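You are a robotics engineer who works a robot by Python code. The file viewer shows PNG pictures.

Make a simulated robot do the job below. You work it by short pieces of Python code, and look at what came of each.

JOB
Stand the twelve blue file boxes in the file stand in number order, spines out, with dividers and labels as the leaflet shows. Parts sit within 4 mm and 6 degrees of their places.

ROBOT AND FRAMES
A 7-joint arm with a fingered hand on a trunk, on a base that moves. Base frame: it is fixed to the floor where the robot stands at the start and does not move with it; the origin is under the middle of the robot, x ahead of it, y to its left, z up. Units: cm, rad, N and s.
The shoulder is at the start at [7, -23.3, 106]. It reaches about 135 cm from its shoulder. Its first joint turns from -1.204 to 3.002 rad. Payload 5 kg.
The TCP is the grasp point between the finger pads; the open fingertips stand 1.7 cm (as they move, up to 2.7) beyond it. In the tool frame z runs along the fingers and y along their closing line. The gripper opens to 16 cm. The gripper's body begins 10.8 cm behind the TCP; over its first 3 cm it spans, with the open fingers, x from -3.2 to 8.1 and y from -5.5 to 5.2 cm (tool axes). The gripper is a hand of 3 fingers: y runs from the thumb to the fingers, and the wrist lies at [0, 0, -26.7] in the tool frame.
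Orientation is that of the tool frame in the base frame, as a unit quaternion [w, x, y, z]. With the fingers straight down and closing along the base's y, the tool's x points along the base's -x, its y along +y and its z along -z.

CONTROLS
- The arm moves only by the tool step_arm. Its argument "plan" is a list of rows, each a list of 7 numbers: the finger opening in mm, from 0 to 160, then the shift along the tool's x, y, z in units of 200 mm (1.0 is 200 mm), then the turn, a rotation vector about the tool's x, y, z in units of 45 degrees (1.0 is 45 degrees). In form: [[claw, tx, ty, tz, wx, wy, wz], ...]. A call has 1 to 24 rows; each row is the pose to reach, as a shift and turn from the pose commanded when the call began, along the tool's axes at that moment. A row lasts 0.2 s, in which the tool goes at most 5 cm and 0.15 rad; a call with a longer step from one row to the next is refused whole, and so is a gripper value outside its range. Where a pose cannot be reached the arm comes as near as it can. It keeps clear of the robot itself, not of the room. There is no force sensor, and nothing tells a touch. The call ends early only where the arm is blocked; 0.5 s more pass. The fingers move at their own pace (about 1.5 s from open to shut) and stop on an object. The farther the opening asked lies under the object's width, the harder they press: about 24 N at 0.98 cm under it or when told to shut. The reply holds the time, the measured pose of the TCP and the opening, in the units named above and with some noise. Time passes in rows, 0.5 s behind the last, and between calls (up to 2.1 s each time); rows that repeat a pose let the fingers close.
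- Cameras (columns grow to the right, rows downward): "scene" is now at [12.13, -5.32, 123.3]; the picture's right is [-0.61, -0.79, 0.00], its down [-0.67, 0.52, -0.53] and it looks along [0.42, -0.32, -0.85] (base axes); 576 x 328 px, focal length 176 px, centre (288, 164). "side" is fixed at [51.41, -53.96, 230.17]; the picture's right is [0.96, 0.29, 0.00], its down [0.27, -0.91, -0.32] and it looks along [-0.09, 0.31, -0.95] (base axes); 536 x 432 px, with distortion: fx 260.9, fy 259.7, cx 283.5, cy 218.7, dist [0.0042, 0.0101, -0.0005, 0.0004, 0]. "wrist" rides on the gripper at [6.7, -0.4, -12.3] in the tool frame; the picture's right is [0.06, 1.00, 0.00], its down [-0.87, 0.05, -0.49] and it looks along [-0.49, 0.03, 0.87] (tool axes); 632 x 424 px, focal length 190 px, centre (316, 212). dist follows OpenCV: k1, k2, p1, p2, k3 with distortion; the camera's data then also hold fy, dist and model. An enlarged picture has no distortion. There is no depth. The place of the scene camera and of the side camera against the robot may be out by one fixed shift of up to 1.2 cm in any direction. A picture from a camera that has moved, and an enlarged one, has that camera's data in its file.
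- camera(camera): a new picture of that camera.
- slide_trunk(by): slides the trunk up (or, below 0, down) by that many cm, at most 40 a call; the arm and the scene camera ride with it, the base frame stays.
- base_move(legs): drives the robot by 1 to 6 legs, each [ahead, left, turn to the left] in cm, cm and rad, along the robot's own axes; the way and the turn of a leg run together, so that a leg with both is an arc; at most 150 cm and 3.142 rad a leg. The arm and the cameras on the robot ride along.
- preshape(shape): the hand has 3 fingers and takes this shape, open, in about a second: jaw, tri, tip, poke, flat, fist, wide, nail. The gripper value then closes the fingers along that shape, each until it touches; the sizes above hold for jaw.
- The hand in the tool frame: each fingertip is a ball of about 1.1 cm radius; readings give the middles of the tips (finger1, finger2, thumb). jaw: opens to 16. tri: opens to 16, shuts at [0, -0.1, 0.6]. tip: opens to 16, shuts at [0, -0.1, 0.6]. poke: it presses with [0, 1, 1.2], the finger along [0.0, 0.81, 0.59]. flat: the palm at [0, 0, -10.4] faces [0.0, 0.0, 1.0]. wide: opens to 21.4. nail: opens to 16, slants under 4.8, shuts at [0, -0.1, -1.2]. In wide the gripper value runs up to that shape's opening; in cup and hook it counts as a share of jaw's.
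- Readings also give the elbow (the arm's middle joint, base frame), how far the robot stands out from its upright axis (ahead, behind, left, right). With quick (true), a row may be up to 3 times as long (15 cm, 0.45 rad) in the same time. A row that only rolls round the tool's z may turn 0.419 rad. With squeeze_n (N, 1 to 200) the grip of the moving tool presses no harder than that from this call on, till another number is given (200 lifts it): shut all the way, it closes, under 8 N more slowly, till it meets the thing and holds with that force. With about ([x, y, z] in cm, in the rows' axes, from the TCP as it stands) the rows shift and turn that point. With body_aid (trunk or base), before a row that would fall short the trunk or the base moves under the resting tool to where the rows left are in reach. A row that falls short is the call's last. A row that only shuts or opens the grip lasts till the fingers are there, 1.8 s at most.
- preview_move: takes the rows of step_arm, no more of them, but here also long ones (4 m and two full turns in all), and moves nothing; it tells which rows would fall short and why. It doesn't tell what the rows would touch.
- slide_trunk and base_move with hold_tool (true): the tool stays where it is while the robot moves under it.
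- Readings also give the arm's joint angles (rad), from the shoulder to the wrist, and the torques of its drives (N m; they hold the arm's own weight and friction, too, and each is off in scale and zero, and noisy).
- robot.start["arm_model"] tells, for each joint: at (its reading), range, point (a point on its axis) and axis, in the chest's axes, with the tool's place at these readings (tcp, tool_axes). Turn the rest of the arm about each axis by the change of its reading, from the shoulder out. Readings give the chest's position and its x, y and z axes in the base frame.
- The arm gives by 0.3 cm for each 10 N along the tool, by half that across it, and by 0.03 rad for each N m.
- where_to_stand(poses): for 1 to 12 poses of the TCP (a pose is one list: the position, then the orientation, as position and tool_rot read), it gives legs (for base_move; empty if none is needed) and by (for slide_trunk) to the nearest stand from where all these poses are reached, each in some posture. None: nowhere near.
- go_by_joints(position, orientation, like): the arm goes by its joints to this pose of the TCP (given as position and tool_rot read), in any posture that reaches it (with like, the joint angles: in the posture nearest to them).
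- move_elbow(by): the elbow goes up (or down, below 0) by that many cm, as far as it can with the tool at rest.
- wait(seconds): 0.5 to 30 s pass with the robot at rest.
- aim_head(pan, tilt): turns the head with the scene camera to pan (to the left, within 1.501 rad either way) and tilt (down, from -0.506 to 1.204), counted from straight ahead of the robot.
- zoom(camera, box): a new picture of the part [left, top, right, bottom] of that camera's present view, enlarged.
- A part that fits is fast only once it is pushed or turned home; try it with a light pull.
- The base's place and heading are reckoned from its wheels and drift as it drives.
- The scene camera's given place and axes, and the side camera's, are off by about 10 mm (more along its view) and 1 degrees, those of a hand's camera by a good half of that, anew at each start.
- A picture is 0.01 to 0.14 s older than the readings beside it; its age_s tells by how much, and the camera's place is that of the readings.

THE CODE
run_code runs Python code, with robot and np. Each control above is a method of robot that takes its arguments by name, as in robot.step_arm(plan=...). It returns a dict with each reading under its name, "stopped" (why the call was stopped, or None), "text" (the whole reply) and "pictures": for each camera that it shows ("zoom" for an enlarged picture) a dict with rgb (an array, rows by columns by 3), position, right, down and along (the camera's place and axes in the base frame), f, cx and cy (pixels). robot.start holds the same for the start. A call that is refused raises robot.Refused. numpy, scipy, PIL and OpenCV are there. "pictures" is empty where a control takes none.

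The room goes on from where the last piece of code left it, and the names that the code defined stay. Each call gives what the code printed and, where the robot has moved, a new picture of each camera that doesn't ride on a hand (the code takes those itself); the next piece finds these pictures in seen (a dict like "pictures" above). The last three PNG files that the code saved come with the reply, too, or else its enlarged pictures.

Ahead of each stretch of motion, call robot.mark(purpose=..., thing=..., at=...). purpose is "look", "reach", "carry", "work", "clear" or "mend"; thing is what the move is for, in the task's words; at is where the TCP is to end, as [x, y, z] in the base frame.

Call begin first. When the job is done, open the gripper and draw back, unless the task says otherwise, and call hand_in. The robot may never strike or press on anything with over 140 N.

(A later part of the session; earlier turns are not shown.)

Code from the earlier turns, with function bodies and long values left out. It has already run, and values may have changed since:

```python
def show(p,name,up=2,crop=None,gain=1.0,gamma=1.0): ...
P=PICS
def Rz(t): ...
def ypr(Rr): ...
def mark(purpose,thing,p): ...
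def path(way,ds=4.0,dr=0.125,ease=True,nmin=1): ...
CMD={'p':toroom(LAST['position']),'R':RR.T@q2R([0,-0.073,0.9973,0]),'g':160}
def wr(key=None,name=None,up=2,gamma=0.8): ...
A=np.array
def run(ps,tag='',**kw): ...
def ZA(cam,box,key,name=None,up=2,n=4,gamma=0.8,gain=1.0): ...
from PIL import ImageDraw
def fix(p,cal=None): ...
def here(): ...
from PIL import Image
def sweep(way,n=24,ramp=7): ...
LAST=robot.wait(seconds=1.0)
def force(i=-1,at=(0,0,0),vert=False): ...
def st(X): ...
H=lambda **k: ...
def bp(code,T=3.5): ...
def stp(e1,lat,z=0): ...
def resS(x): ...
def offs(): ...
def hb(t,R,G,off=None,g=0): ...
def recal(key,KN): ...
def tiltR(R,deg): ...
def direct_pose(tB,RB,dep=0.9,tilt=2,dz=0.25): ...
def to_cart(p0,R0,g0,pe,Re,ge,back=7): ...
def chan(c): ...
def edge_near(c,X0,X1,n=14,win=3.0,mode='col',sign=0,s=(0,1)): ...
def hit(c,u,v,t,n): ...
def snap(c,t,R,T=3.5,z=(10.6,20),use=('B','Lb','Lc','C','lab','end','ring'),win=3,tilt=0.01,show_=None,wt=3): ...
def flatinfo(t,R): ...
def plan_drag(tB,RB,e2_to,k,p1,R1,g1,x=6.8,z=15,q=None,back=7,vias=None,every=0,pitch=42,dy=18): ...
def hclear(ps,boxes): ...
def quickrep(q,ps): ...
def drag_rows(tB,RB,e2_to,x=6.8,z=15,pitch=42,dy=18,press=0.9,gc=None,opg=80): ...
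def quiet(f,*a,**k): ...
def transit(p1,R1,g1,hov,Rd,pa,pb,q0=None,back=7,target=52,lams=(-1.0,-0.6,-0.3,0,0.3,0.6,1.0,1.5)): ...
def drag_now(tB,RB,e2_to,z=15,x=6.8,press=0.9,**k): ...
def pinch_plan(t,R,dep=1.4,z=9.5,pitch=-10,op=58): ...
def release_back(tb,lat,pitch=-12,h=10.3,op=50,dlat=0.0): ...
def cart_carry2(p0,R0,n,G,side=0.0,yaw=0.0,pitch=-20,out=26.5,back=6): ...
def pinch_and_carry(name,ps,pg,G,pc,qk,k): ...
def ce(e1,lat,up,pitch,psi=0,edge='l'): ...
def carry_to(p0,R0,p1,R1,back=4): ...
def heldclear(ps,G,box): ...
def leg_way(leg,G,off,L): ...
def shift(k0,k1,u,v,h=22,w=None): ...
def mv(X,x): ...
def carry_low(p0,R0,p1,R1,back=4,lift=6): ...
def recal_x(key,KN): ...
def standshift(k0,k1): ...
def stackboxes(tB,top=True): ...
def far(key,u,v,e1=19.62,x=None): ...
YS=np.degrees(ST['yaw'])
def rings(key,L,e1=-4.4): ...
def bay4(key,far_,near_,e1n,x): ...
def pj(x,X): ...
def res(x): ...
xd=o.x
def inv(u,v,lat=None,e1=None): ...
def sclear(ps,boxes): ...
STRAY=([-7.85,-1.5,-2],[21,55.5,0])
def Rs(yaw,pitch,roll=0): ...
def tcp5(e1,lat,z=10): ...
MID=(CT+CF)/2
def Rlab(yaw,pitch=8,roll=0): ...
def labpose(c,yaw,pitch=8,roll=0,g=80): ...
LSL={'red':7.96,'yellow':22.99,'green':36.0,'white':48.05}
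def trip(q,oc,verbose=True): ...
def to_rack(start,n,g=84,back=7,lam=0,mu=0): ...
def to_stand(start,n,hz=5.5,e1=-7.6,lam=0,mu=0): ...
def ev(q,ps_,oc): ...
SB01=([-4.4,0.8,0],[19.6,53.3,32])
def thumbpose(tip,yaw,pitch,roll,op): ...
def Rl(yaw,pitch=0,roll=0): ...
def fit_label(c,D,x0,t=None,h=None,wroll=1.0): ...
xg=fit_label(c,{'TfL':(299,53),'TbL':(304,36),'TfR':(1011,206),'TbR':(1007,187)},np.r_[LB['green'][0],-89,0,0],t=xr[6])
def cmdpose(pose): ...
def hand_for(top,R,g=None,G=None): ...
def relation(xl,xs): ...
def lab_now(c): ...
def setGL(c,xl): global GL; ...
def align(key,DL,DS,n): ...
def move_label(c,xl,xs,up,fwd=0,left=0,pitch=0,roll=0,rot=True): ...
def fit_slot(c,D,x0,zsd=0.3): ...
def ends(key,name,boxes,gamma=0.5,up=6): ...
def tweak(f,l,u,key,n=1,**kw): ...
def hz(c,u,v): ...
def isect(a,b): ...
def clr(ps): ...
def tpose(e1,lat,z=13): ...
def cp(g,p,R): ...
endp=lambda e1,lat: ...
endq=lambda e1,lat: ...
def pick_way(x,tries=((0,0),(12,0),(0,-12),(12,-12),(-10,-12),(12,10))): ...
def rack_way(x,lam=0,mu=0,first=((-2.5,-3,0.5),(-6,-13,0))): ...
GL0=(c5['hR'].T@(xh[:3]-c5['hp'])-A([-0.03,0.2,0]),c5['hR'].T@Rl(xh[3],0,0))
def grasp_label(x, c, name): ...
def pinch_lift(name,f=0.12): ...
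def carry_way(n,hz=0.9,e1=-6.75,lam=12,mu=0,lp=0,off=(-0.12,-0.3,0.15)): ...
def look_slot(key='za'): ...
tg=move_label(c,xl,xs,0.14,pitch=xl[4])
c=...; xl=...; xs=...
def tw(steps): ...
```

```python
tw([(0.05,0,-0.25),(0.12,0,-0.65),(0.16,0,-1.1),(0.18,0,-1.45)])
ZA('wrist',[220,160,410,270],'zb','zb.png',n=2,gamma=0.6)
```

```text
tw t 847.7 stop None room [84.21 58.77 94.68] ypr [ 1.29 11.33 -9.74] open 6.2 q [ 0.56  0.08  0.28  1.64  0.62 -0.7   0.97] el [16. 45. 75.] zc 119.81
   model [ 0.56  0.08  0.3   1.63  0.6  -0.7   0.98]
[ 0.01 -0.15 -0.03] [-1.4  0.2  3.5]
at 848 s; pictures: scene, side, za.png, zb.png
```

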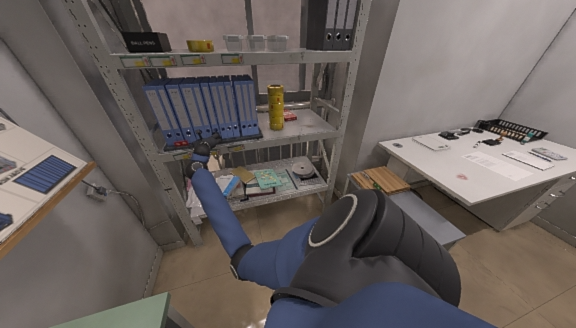

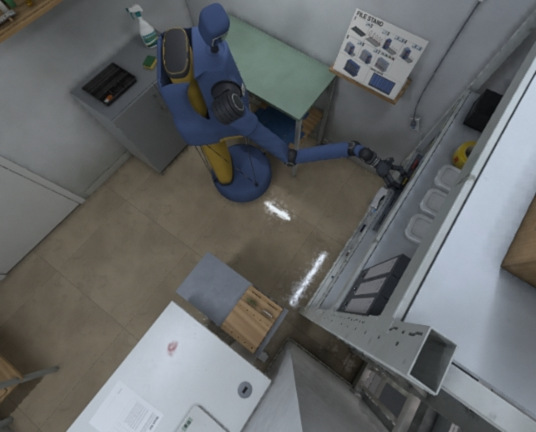

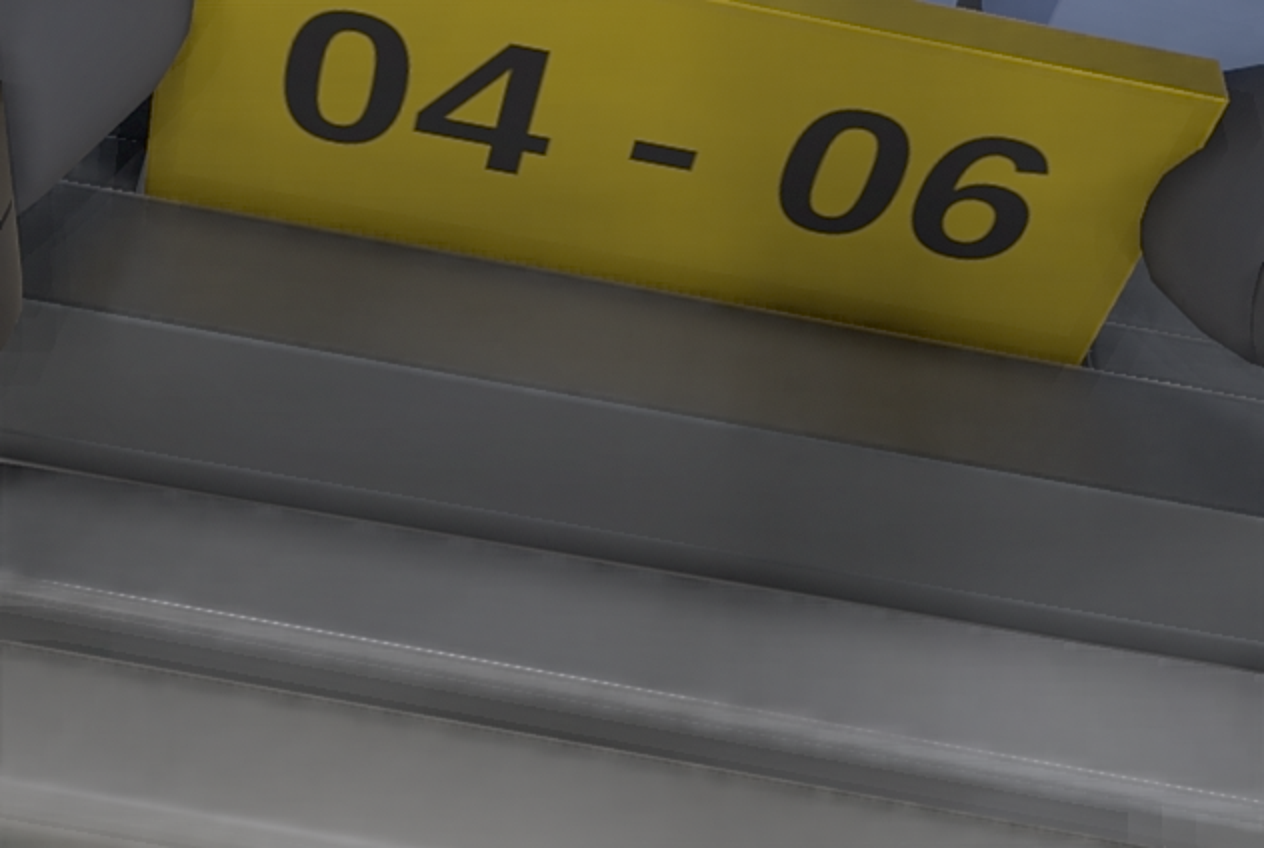

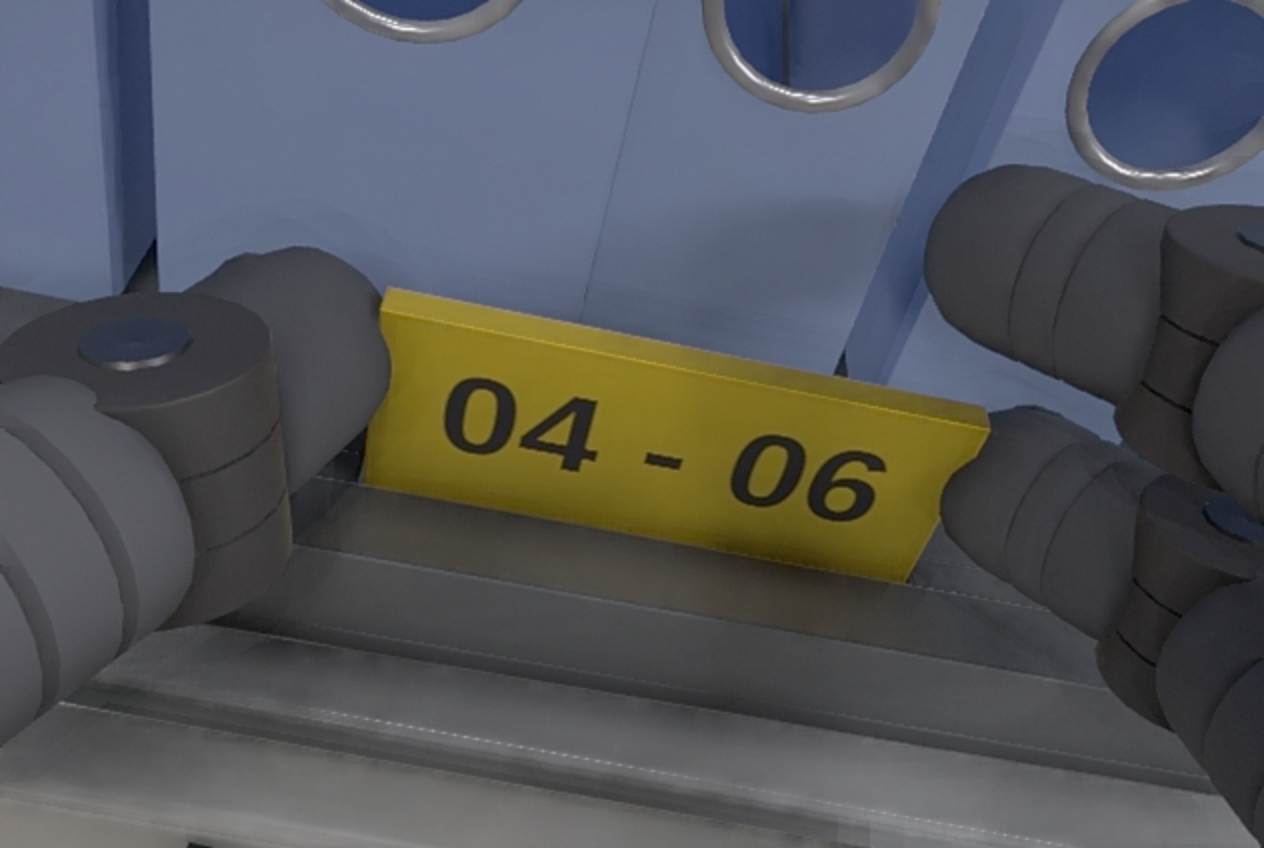

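```python
c=fix(P['zb']); fit_label(c,{'TfL':(380,308),'TbL':(386,287),'TfR':(991,429),'TbR':(986,406),'BfL':(362,482),'BfR':(905,583)},lab_now(c),t=0.4,wroll=10)
PLATE=([44,-47.3,55],[68.5,-36.8,58.15]); STEP=([44,-67,55],[68.5,-47.3,59.7])
def leave_and_reach(x,thing,nxt,lam,mu):
    g0,p0,R0=here(); CMD['g']=84
    W,gp=rack_way(x,lam,mu,first=((-3.6,-0.2,0.8),(-8.5,-9,1.5))); CMD['g']=g0
    W[0]=(84,p0,R0); pc,qk=sweep(W,24,6); q,r=ev(A(LAST['joint angles']),pc,None); print(q.round(2),r)
    c_=st(p0); lab=([-6.7,-c_[1]-3.3,0],[-6.2,-c_[1]+3.9,2.7]); print(sclear(pc,[lab])[:7],hclear(pc+[gp],[PLATE,STEP]).round(2)[-5:])
    return pc,qk,gp,r
for lam,mu in ((14,-8),(14,4),(25,-8)): pc,qk,gp,r=leave_and_reach(xg,'','',lam,mu)
```

```text
label [84.78 58.57 94.65  1.69 -1.42 -0.28  0.4   2.78] res 0.9
sweep: max step 6.6 0.118
[ 0.11  0.43  1.17  1.09  1.1  -0.17  1.47] {'n': 24, 'sw': -3, 'marg': 0.34, 'j': 5, 'err': 0.01, 'body': 5.4, 'arm': (14.7, 'green'), 'hand': (2.1, 'mid')}
[ 0.47  0.82  2.95  4.97  6.73  9.47 14.31] [2.79 1.67 1.19 1.07 0.41]
sweep: max step 6.6 0.119
[ 0.1   0.43  1.15  1.08  1.11 -0.19  1.49] {'n': 24, 'sw': -1, 'marg': 0.33, 'j': 5, 'err': 0.01, 'body': 5.5, 'arm': (14.6, 'green'), 'hand': (2.1, 'mid')}
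[ 0.47  0.82  2.95  4.99  6.8   9.58 14.43] [2.77 1.68 1.19 1.07 0.41]
sweep: max step 6.8 0.14
[ 0.13  0.42  1.19  1.09  1.08 -0.15  1.46] {'n': 24, 'sw': -5, 'marg': 0.36, 'j': 5, 'err': 0.02, 'body': 5.4, 'arm': (14.7, 'green'), 'hand': (2.1, 'mid')}
[ 0.47  0.88  2.95  5.01  6.75  9.76 14.83] [2.83 1.67 1.19 1.07 0.41]
at 848 s; pictures: none, as the robot has not moved
```

```python
show(P['lf3'],'a.png',8,crop=[350,245,480,328],gamma=0.7)
im=Image.open('a.png').convert('RGB'); d=ImageDraw.Draw(im)
for H,col in ((2.8,(255,0,0)),(2.4,(0,255,0))):
    for e in (-6.62,-6.22):
        for l in (44.5,51.5):
            u,v=(pj(xd,(e,l,H))[0]/2-A([350,245]))*8; d.ellipse([u-3,v-3,u+3,v+3],fill=col)
for l in (44.5,51.5):
    u,v=(pj(xd,(-6.62,l,0))[0]/2-A([350,245]))*8; d.ellipse([u-3,v-3,u+3,v+3],fill=(255,255,0))
im.save('a.png')
```

```text
at 848 s; pictures: a.png
```

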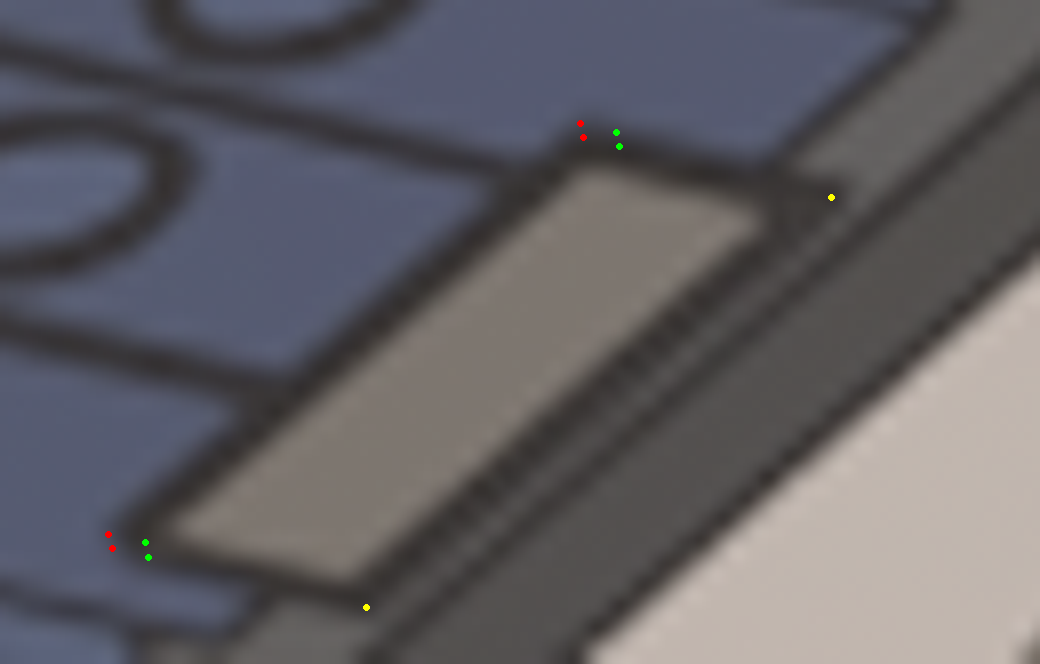

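```python
pc,qk,gp,r=leave_and_reach(xg,'','',14,0)
g0,p0,R0=here(); mark('clear','yellow label 04-06',pc[3][1]); run([(84,p0,R0)],'rel',squeeze_n=200)
mark('reach','green label 07-09',gp[1]); run(pc,'togreen',quick=qk); print(offs()[0],LAST['fingertips'])
wr(); ZA('wrist',[220,150,410,270],'zl15','zl15.png',n=2)
ZA('scene',[135,65,275,165],'s126','s126.png',up=2)
```

```text
sweep: max step 6.6 0.118
[ 0.1   0.43  1.15  1.08  1.11 -0.18  1.48] {'n': 24, 'sw': -2, 'marg': 0.33, 'j': 5, 'err': 0.01, 'body': 5.5, 'arm': (14.7, 'green'), 'hand': (2.1, 'mid')}
[ 0.47  0.82  2.95  4.99  6.76  9.57 14.41] [2.78 1.68 1.19 1.07 0.41]
rel t 848.9 stop None room [84.26 58.91 94.44] ypr [ 1.04 11.48 -9.71] open 8.33 q [ 0.56  0.08  0.28  1.63  0.62 -0.7   0.97] el [16. 45. 75.] zc 119.8
   model [ 0.56  0.08  0.29  1.63  0.6  -0.7   0.99]
togreen t 854.7 stop None room [ 50.52 -41.72  61.45] ypr [-89.06   7.65  -9.52] open 8.41 q [ 0.11  0.42  1.16  1.11  1.1  -0.17  1.47] el [11. 12. 70.] zc 119.94
   model [ 0.1   0.43  1.15  1.08  1.11 -0.18  1.48]
[-0.02 -0.13 -0.09] [[1.46, 5.32, 0.66], [-1.53, 5.24, 0.63], [0.01, -5.46, 0.47]]
at 855 s; pictures: scene, side, zl15.png, s126.png
```

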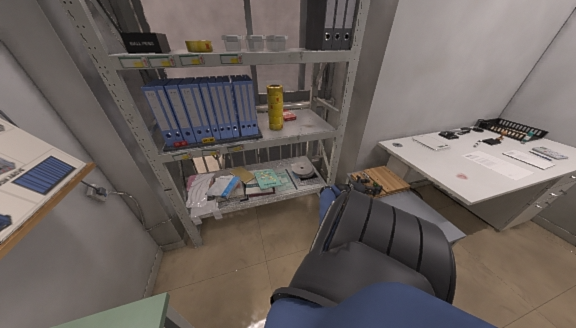

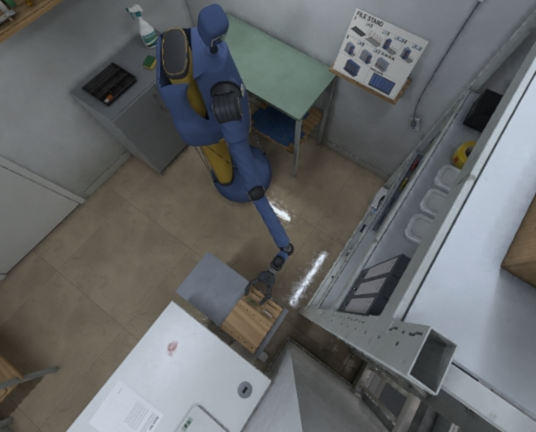

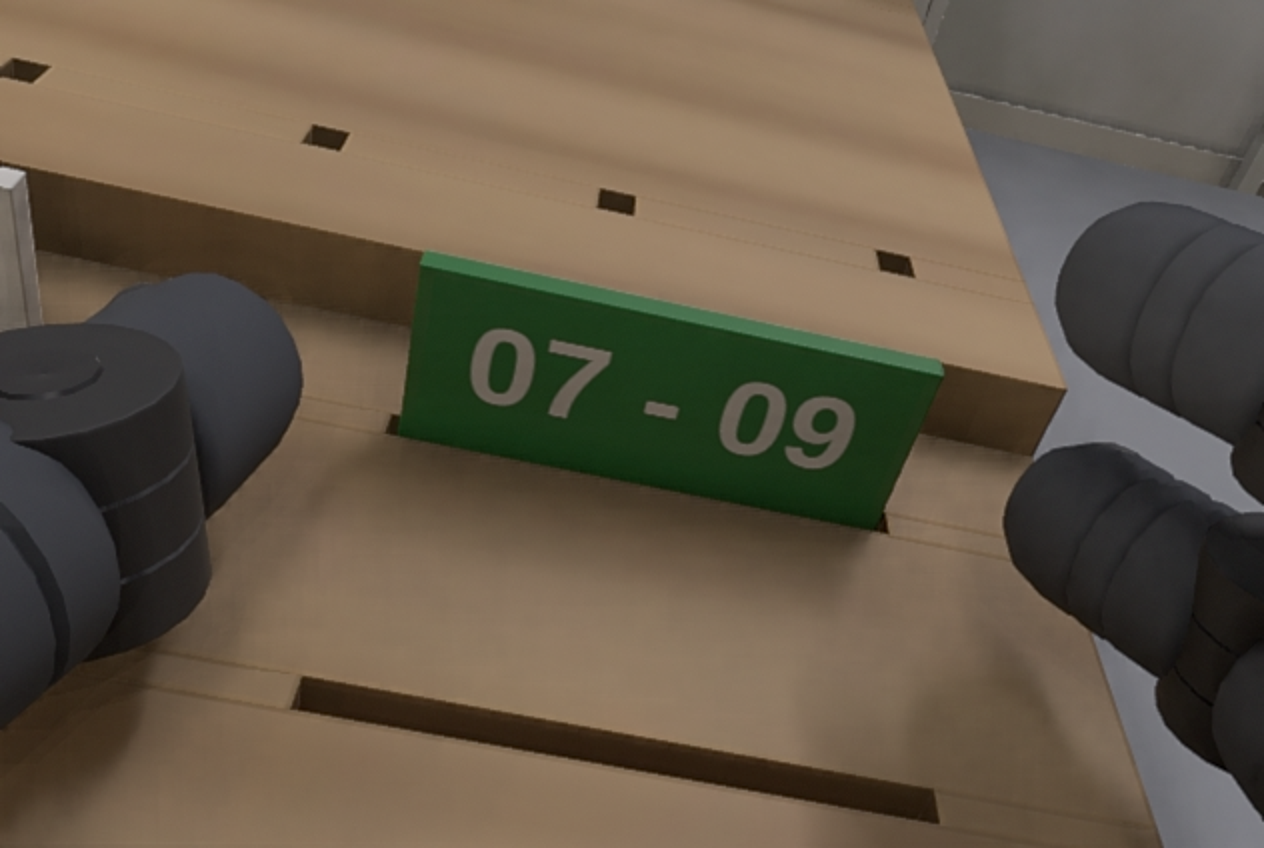

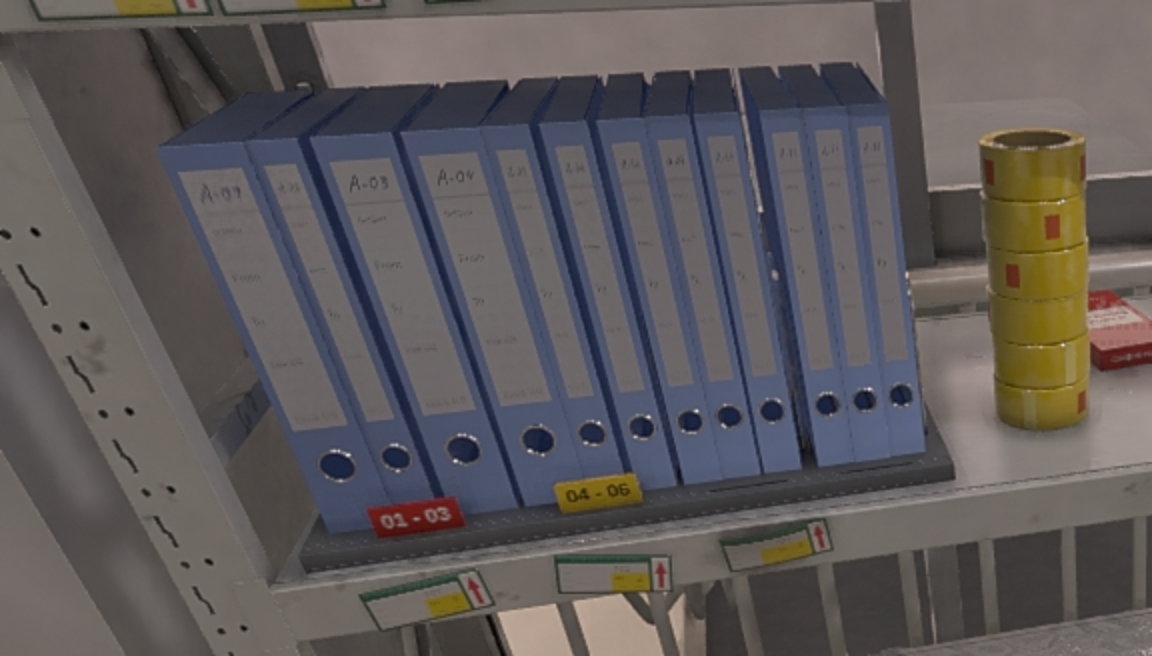

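```python
c=fix(P['zl15'])
xg2=fit_label(c,{'TfL':(420,265),'TbL':(424,251),'TfR':(944,376),'TbR':(941,360),'BfL':(397,434),'BfR':(875,529)},xg[:6],t=0.4)
grasp_label(xg2,c,'green label 07-09'); print(force(-1)[0])
```

```text
label [ 50.24 -44.65  60.99 -89.01  -0.67  -0.22   0.4    2.78] res 1.0
at t 856.0 stop None room [ 50.04 -44.03  61.24] ypr [-89.39   8.16  -9.45] open 8.41 q [ 0.1   0.45  1.19  1.07  1.08 -0.18  1.49] el [12. 12. 71.] zc 119.94
   model [ 0.1   0.46  1.19  1.04  1.08 -0.17  1.5 ]
tips [array([-0.23,  4.4 , -0.56]), array([-0.12, -4.83, -0.6 ])]
[-0.  -2.2  1.1]
at 856 s; pictures: scene, side, zg.png
```

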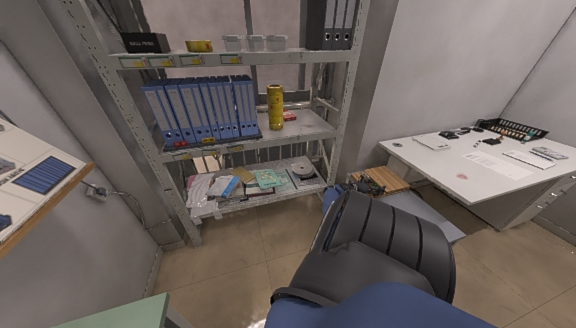

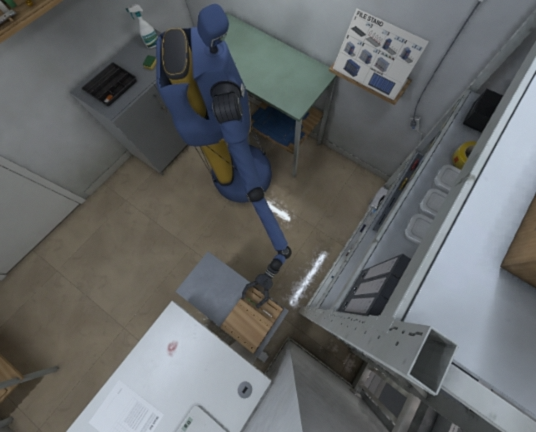

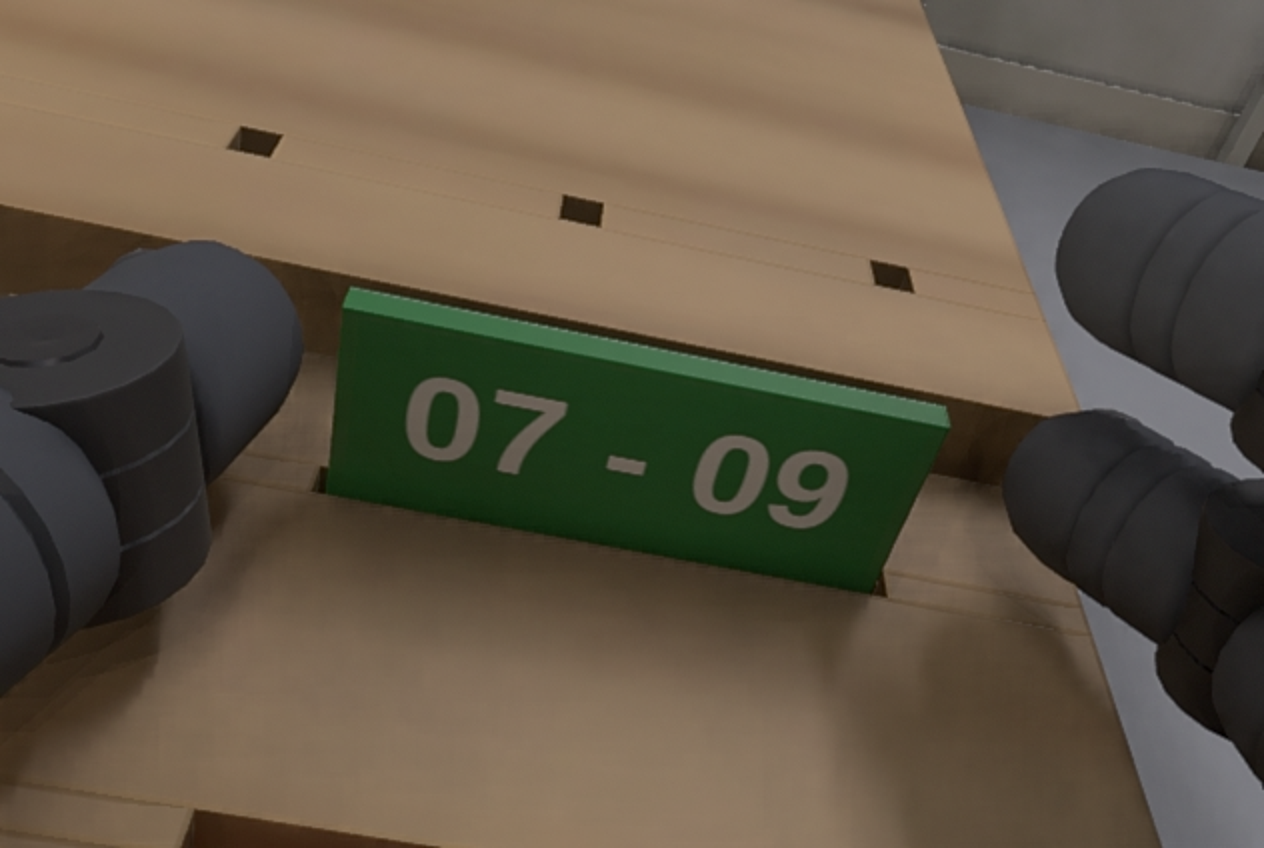

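```python
def correct_pinch(x,c,name,f=0.05):
    ctr=x[:3]+Rl(*x[3:6])@A([0,0,-0.8]); g,p,R=hand_for(ctr+A([0,0,0.8]),Rl(x[3]),84,GL0); d=p-c['hp']; print('corr',d.round(2))
    g0,p0,R0=here(); p1=p0+d; fw=R0@GL0[1]@A([1,0,0])
    run(([(84,p1,R0)] if np.linalg.norm(d)>0.12 else [])+[(58,p1,R0)],'pinch',squeeze_n=6); print(LAST['fingertips'])
    ps=path([(58,p1,R0),(58,p1+fw*f+A([0,0,0.3]),R0),(58,p1+fw*f+A([0.05,0,1.3]),R0),(58,p1+fw*f+A([0.05,0,2.8]),R0)],ds=0.7)
    mark('carry',name,ps[-1][1]); run(ps,'lift'); print(LAST['fingertips'],force(-1)[0])
    wr(); ZA('wrist',[220,160,410,270],'zh','zh.png',n=2)
c=fix(P['zg'])
x_=fit_label(c,{'TfL':(343,307),'TbL':(350,288),'TfR':(950,427),'TbR':(945,407),'BfL':(326,493),'BfR':(872,593)},xg2[:6],t=0.4)
correct_pinch(x_,c,'green label 07-09',f=0.0)
```

```text
label [ 50.3  -44.64  61.02 -89.38   0.26  -0.24   0.4    2.78] res 0.5
corr [ 0.28 -0.13 -0.02]
pinch t 857.2 stop None room [ 50.34 -44.27  61.19] ypr [-89.47   8.2   -9.52] open 6.24 q [ 0.1   0.45  1.19  1.06  1.08 -0.17  1.49] el [12. 11. 71.] zc 119.94
   model [ 0.11  0.46  1.19  1.03  1.07 -0.16  1.5 ]
[[1.51, 3.94, 0.6], [-1.55, 4.32, 0.74], [0.05, -4.27, 0.51]]
lift t 858.9 stop None room [ 50.43 -44.2   63.9 ] ypr [-89.39   8.16  -9.45] open 6.18 q [ 0.09  0.45  1.18  1.12  1.1  -0.21  1.45] el [12. 11. 71.] zc 120.09
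   model [ 0.1   0.46  1.18  1.1   1.09 -0.2   1.45]
[[1.45, 3.68, 0.63], [-1.55, 4.32, 0.74], [-0.01, -4.17, 0.45]] [ 0.1 -2.  -0.1]
at 859 s; pictures: scene, side, zh.png
```

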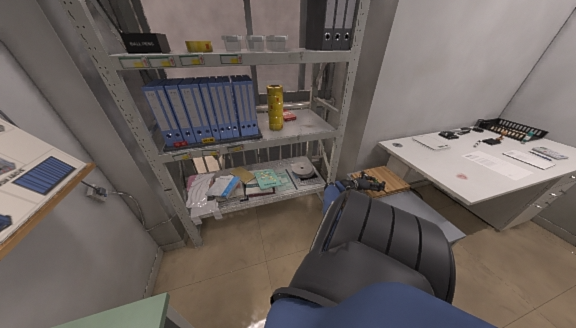

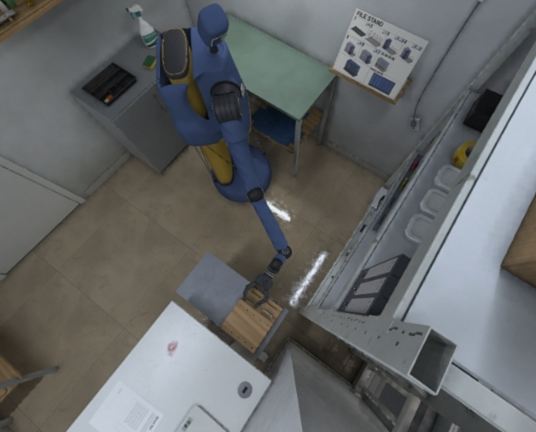

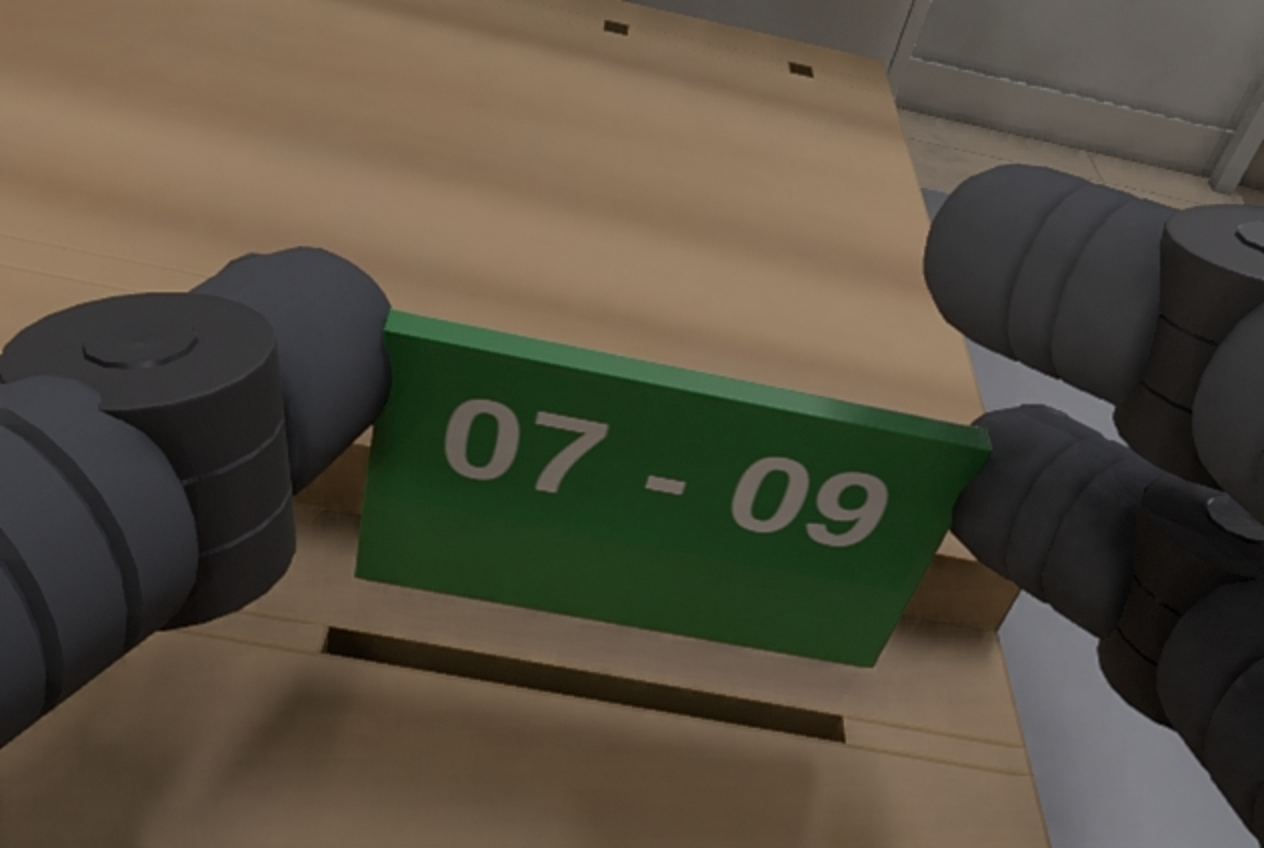

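```python
c=fix(P['zh']); GL=GL0
xl=fit_label(c,{'TfL':(385,330),'TbL':(391,309),'TfR':(991,450),'TbR':(987,428),'BfL':(355,577),'BfR':(874,667)},lab_now(c),t=0.4,h=4.0,wroll=10); setGL(c,xl)
W=carry_way('green',lp=-0.5,lam=14,off=(-0.08,-0.15,0.08)); pc,qk=sweep(W,24,6); q,r=ev(A(LAST['joint angles']),pc,None); print(q.round(2),r); print(sclear(pc,[SB01,STRAY])[-8:])
if r['arm'][0]>=4.5 and r['marg']>0.1 and r['body']>3:
    mark('carry','green label 07-09',stp(-6.45,LSL['green'],2.4)); run(pc,'carry',quick=qk); wr(); look_slot()
```

```text
label [ 50.19 -44.58  63.93 -88.51  -1.55   0.28   0.4    4.  ] res 1.4
sweep: max step 6.1 0.109
[ 0.44  0.22  0.37  1.75  0.44 -0.8   1.15] {'n': 24, 'sw': 0, 'marg': 0.37, 'j': 5, 'err': 0.01, 'body': 8.4, 'arm': (16.0, 'cart'), 'hand': (4.5, 'mid')}
[8.   7.55 6.79 5.63 3.7  1.84 1.   0.83]
carry t 864.2 stop None room [84.66 45.94 96.96] ypr [ 0.82  9.39 -9.82] open 6.17 q [ 0.45  0.22  0.37  1.76  0.46 -0.81  1.13] el [17. 35. 72.] zc 119.9
   model [ 0.44  0.22  0.37  1.75  0.44 -0.8   1.15]
[-0.28 -0.23  0.18] [-2.  -0.7  0.4]
at 864 s; pictures: scene, side, za.png
```

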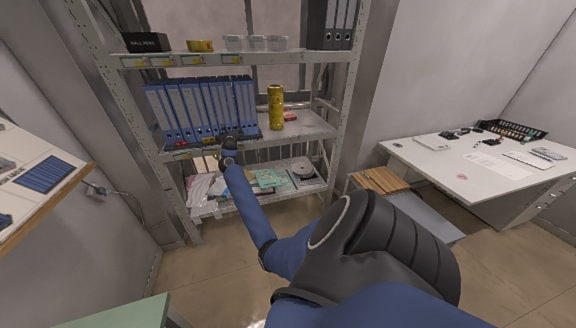

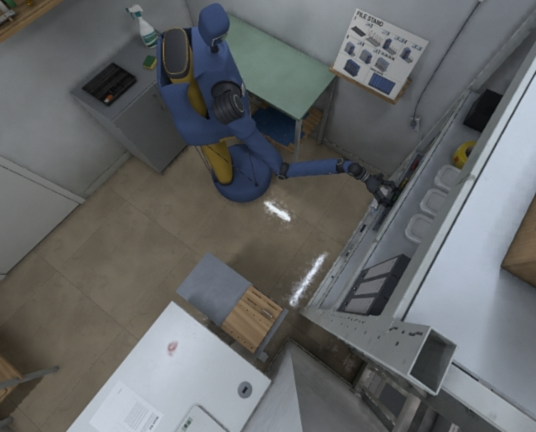

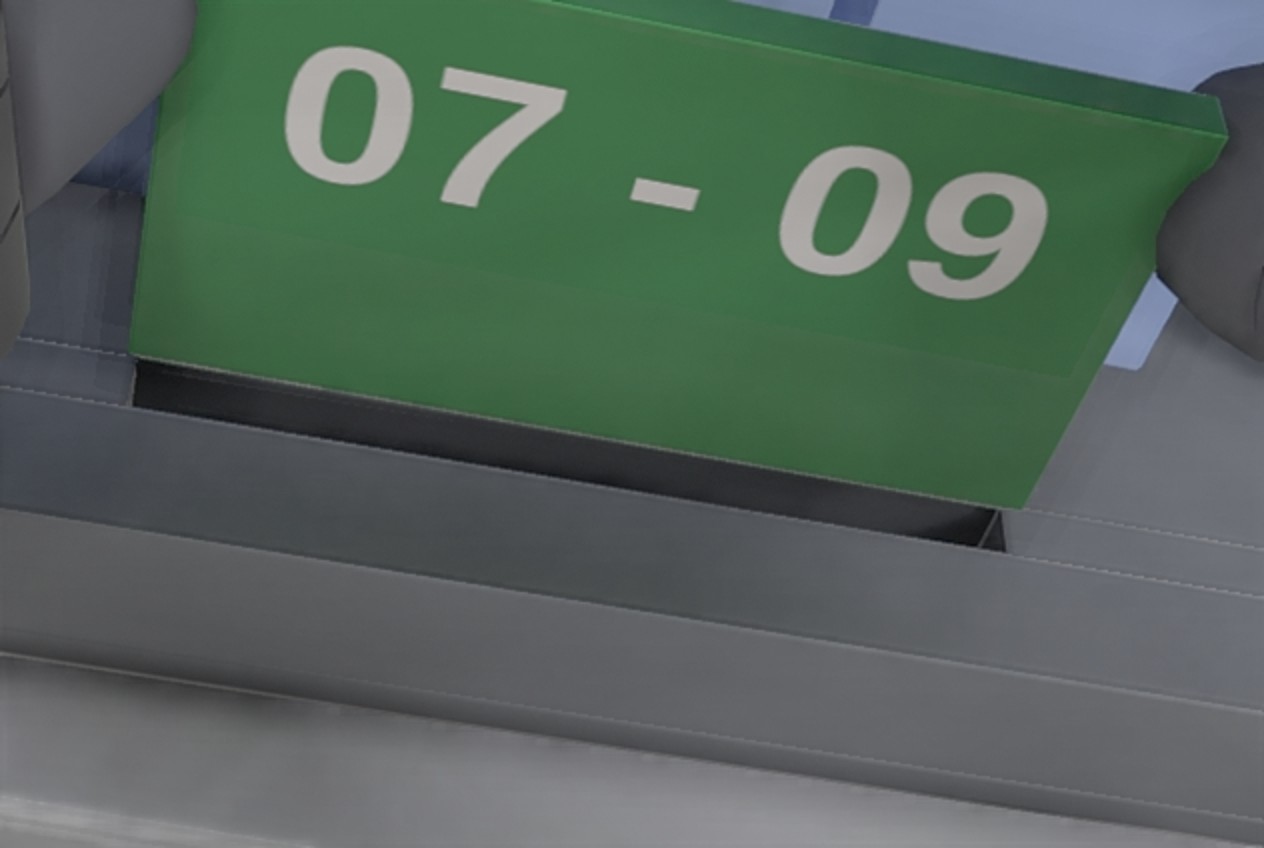

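```python
c,xl,xs,B=align('za',[(129,353),(1023,509)],{'f1':(133,406),'bL':(137,359),'fR':(1007,552),'b1':(1264,548),'f2':(1264,597),'b2':(25,339)},'green')
tg=move_label(c,xl,xs,0.12,fwd=-0.03,pitch=xl[4]); print(tg[1]-CMD['p'],ypr(tg[2])-ypr(CMD['R']))
run(path([here(),tg],ds=0.4),'al'); look_slot()
```

```text
slot [ -6.48 -35.95  -0.  ] 0.42 res [-0.5  0.1 -0.8 -0.   0.4 -1.4  1.7 -0.2]
bottom L (fwd,left,up) [-0.09  3.55  0.63] R [-0.13 -3.45  0.64] mid [-0.11  0.05  0.64] dyaw -0.35 pitch -1.0 roll -0.01
[ 0.08 -0.05 -0.51] [0.35 0.   0.01]
al t 865.6 stop None room [84.65 45.98 96.44] ypr [ 0.95  9.54 -9.99] open 6.17 q [ 0.44  0.22  0.38  1.76  0.43 -0.81  1.15] el [17. 35. 72.] zc 119.9
   model [ 0.44  0.22  0.39  1.76  0.42 -0.8   1.16]
[-0.19 -0.32  0.18] [-1.6 -0.9  0.1]
at 866 s; pictures: scene, side, za.png
```

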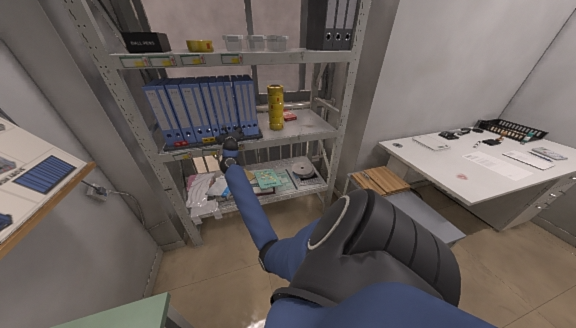

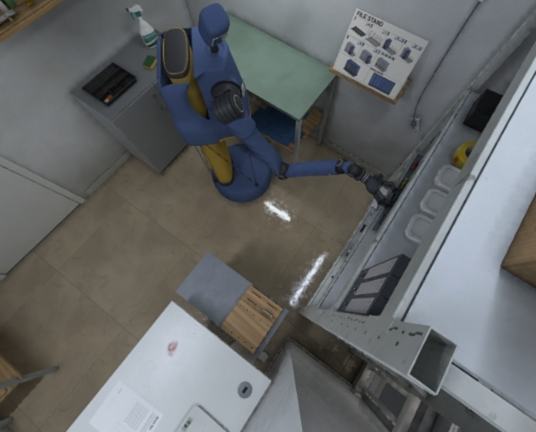

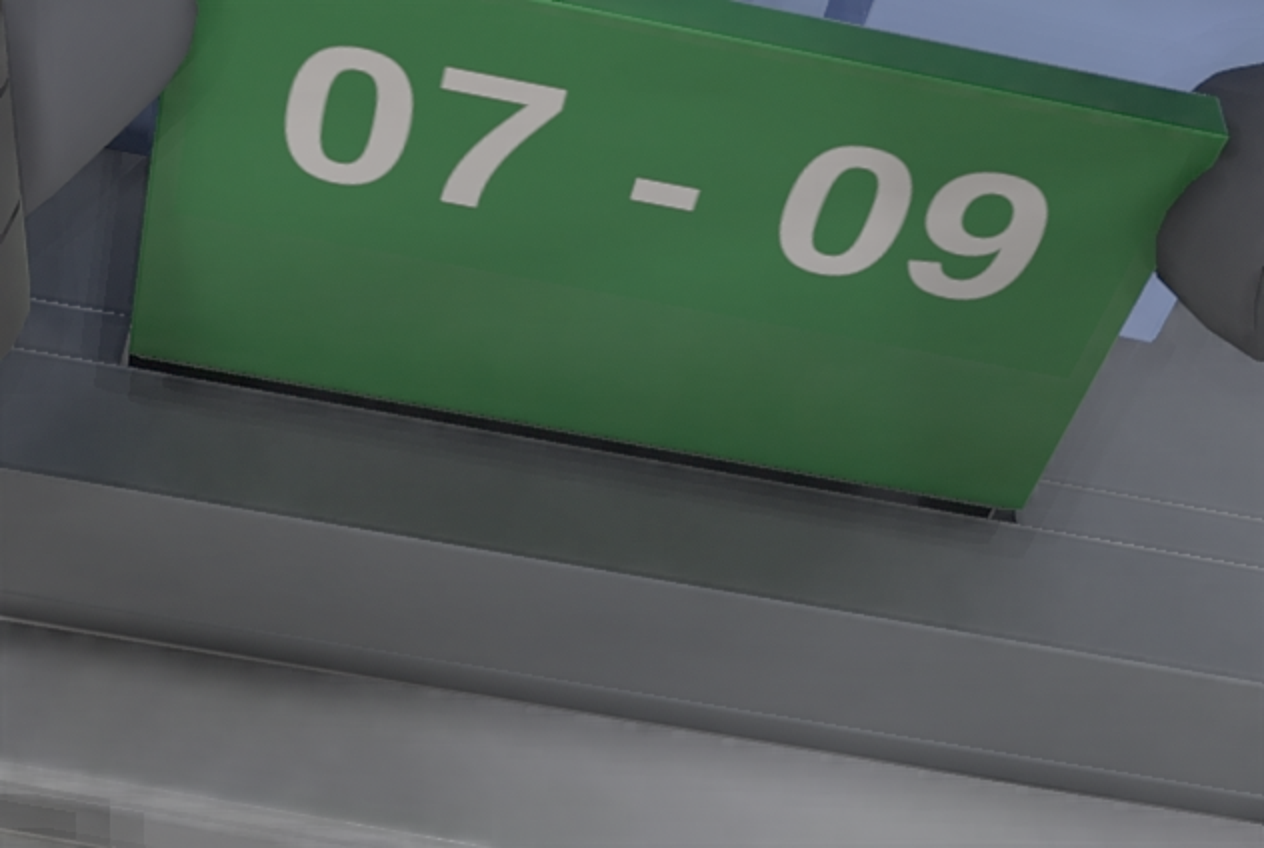

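```python
align('za',[(129,353),(1023,509)],{'f1':(129,366),'fR':(1018,523),'b1':(1264,519),'f2':(1264,570),'b2':(32,299),'bL':(132,317)},'green')
tw([(0.0,0.06,-0.04),(0.01,0.06,-0.28)])
```

```text
slot [ -6.61 -36.     0.07] 0.44 res [ 0.2 -0.1  0.7 -2.1  2.6 -0.  -0.   0.1]
bottom L (fwd,left,up) [-0.07  3.47  0.17] R [-0.04 -3.53  0.17] mid [-0.05 -0.03  0.17] dyaw 0.28 pitch -0.9 roll -0.01
tw t 866.3 stop None room [84.51 46.03 96.16] ypr [ 0.95  9.54 -9.99] open 6.17 q [ 0.44  0.22  0.38  1.76  0.43 -0.8   1.15] el [17. 35. 72.] zc 119.9
   model [ 0.44  0.22  0.39  1.76  0.42 -0.8   1.16]
[-0.05 -0.31  0.18] [-1.8  0.3 -0.1]
at 866 s; pictures: scene, side, za.png
```

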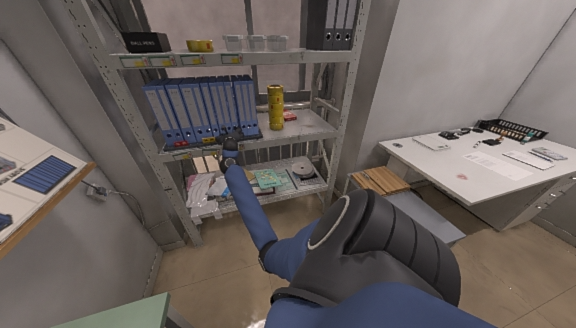

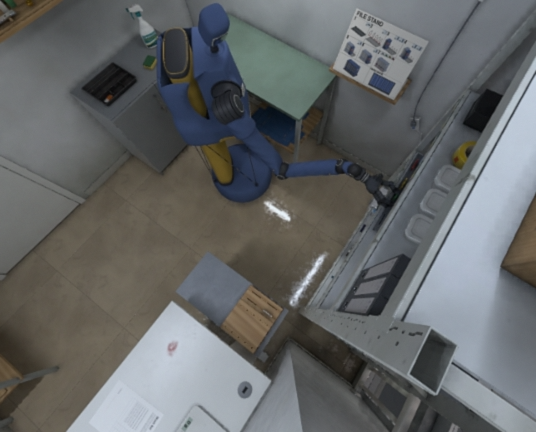

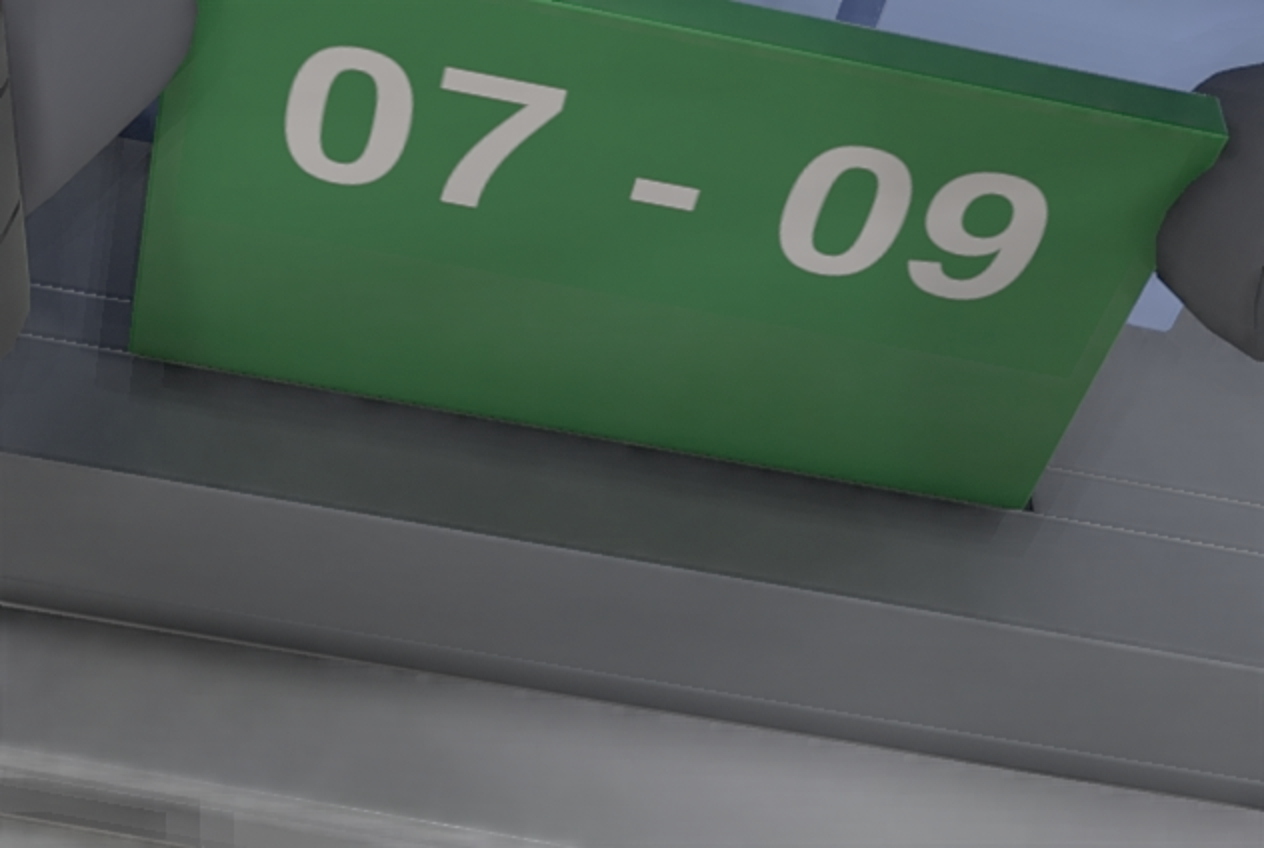

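```python
tw([(0.05,-0.03,-0.1),(0.06,-0.03,-0.45)])
```

```text
tw t 867.2 stop None room [84.46 45.92 96.07] ypr [ 1.25  9.17 -9.82] open 6.17 q [ 0.44  0.21  0.38  1.76  0.43 -0.8   1.15] el [17. 35. 72.] zc 119.82
   model [ 0.43  0.22  0.39  1.75  0.41 -0.79  1.16]
[ 0.06 -0.23 -0.18] [ 0.2 -0.2  5.1]
at 867 s; pictures: scene, side, za.png
```

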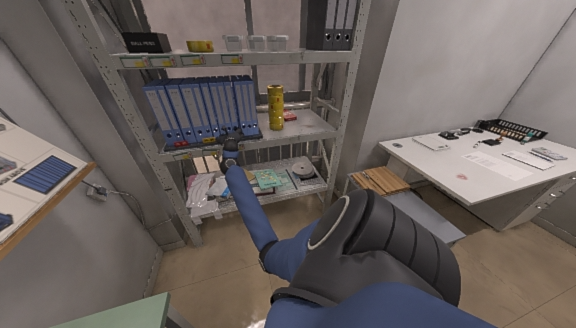

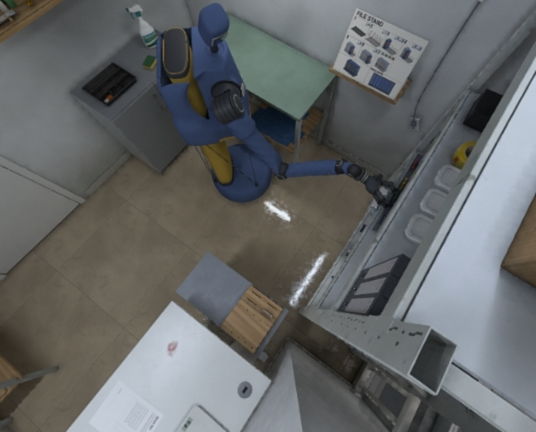

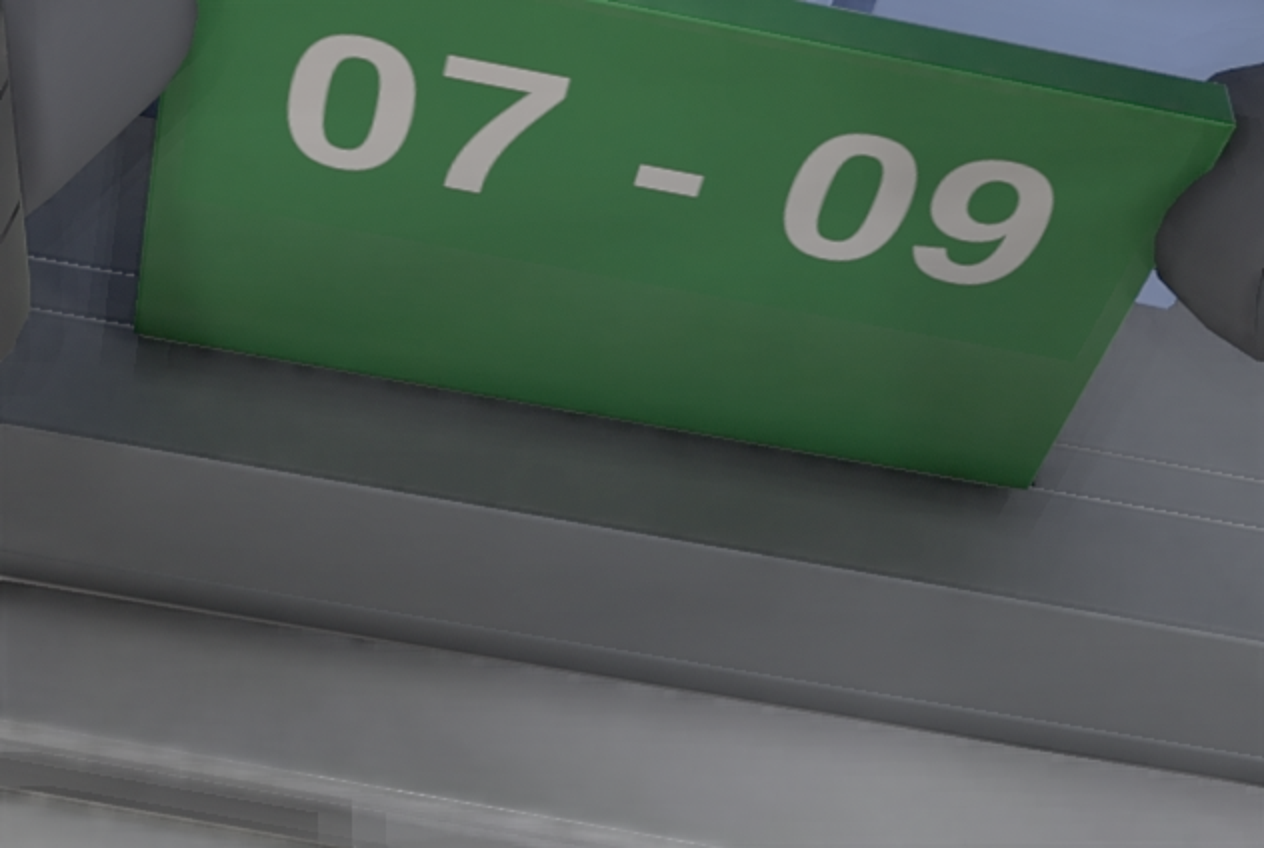

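```python
g0,p0,R0=here(); m=p0+R0@MID; R1_=Rz(np.radians(-0.3))@R0
run([(g0,p0+Rl(YS)@A([0.02,0,0.3]),R0),(g0,m+Rl(YS)@A([0.1,0,0.42])-R1_@MID,R1_)],'tw'); look_slot()
```

```text
tw t 867.8 stop None room [84.59 45.99 96.31] ypr [ 1.22  9.49 -9.87] open 6.17 q [ 0.44  0.22  0.38  1.76  0.43 -0.8   1.15] el [17. 35. 72.] zc 119.96
   model [ 0.44  0.22  0.39  1.75  0.42 -0.8   1.16]
[ 0.04 -0.3   0.  ] [-1.9 -0.3 -0. ]
at 868 s; pictures: scene, side, za.png
```

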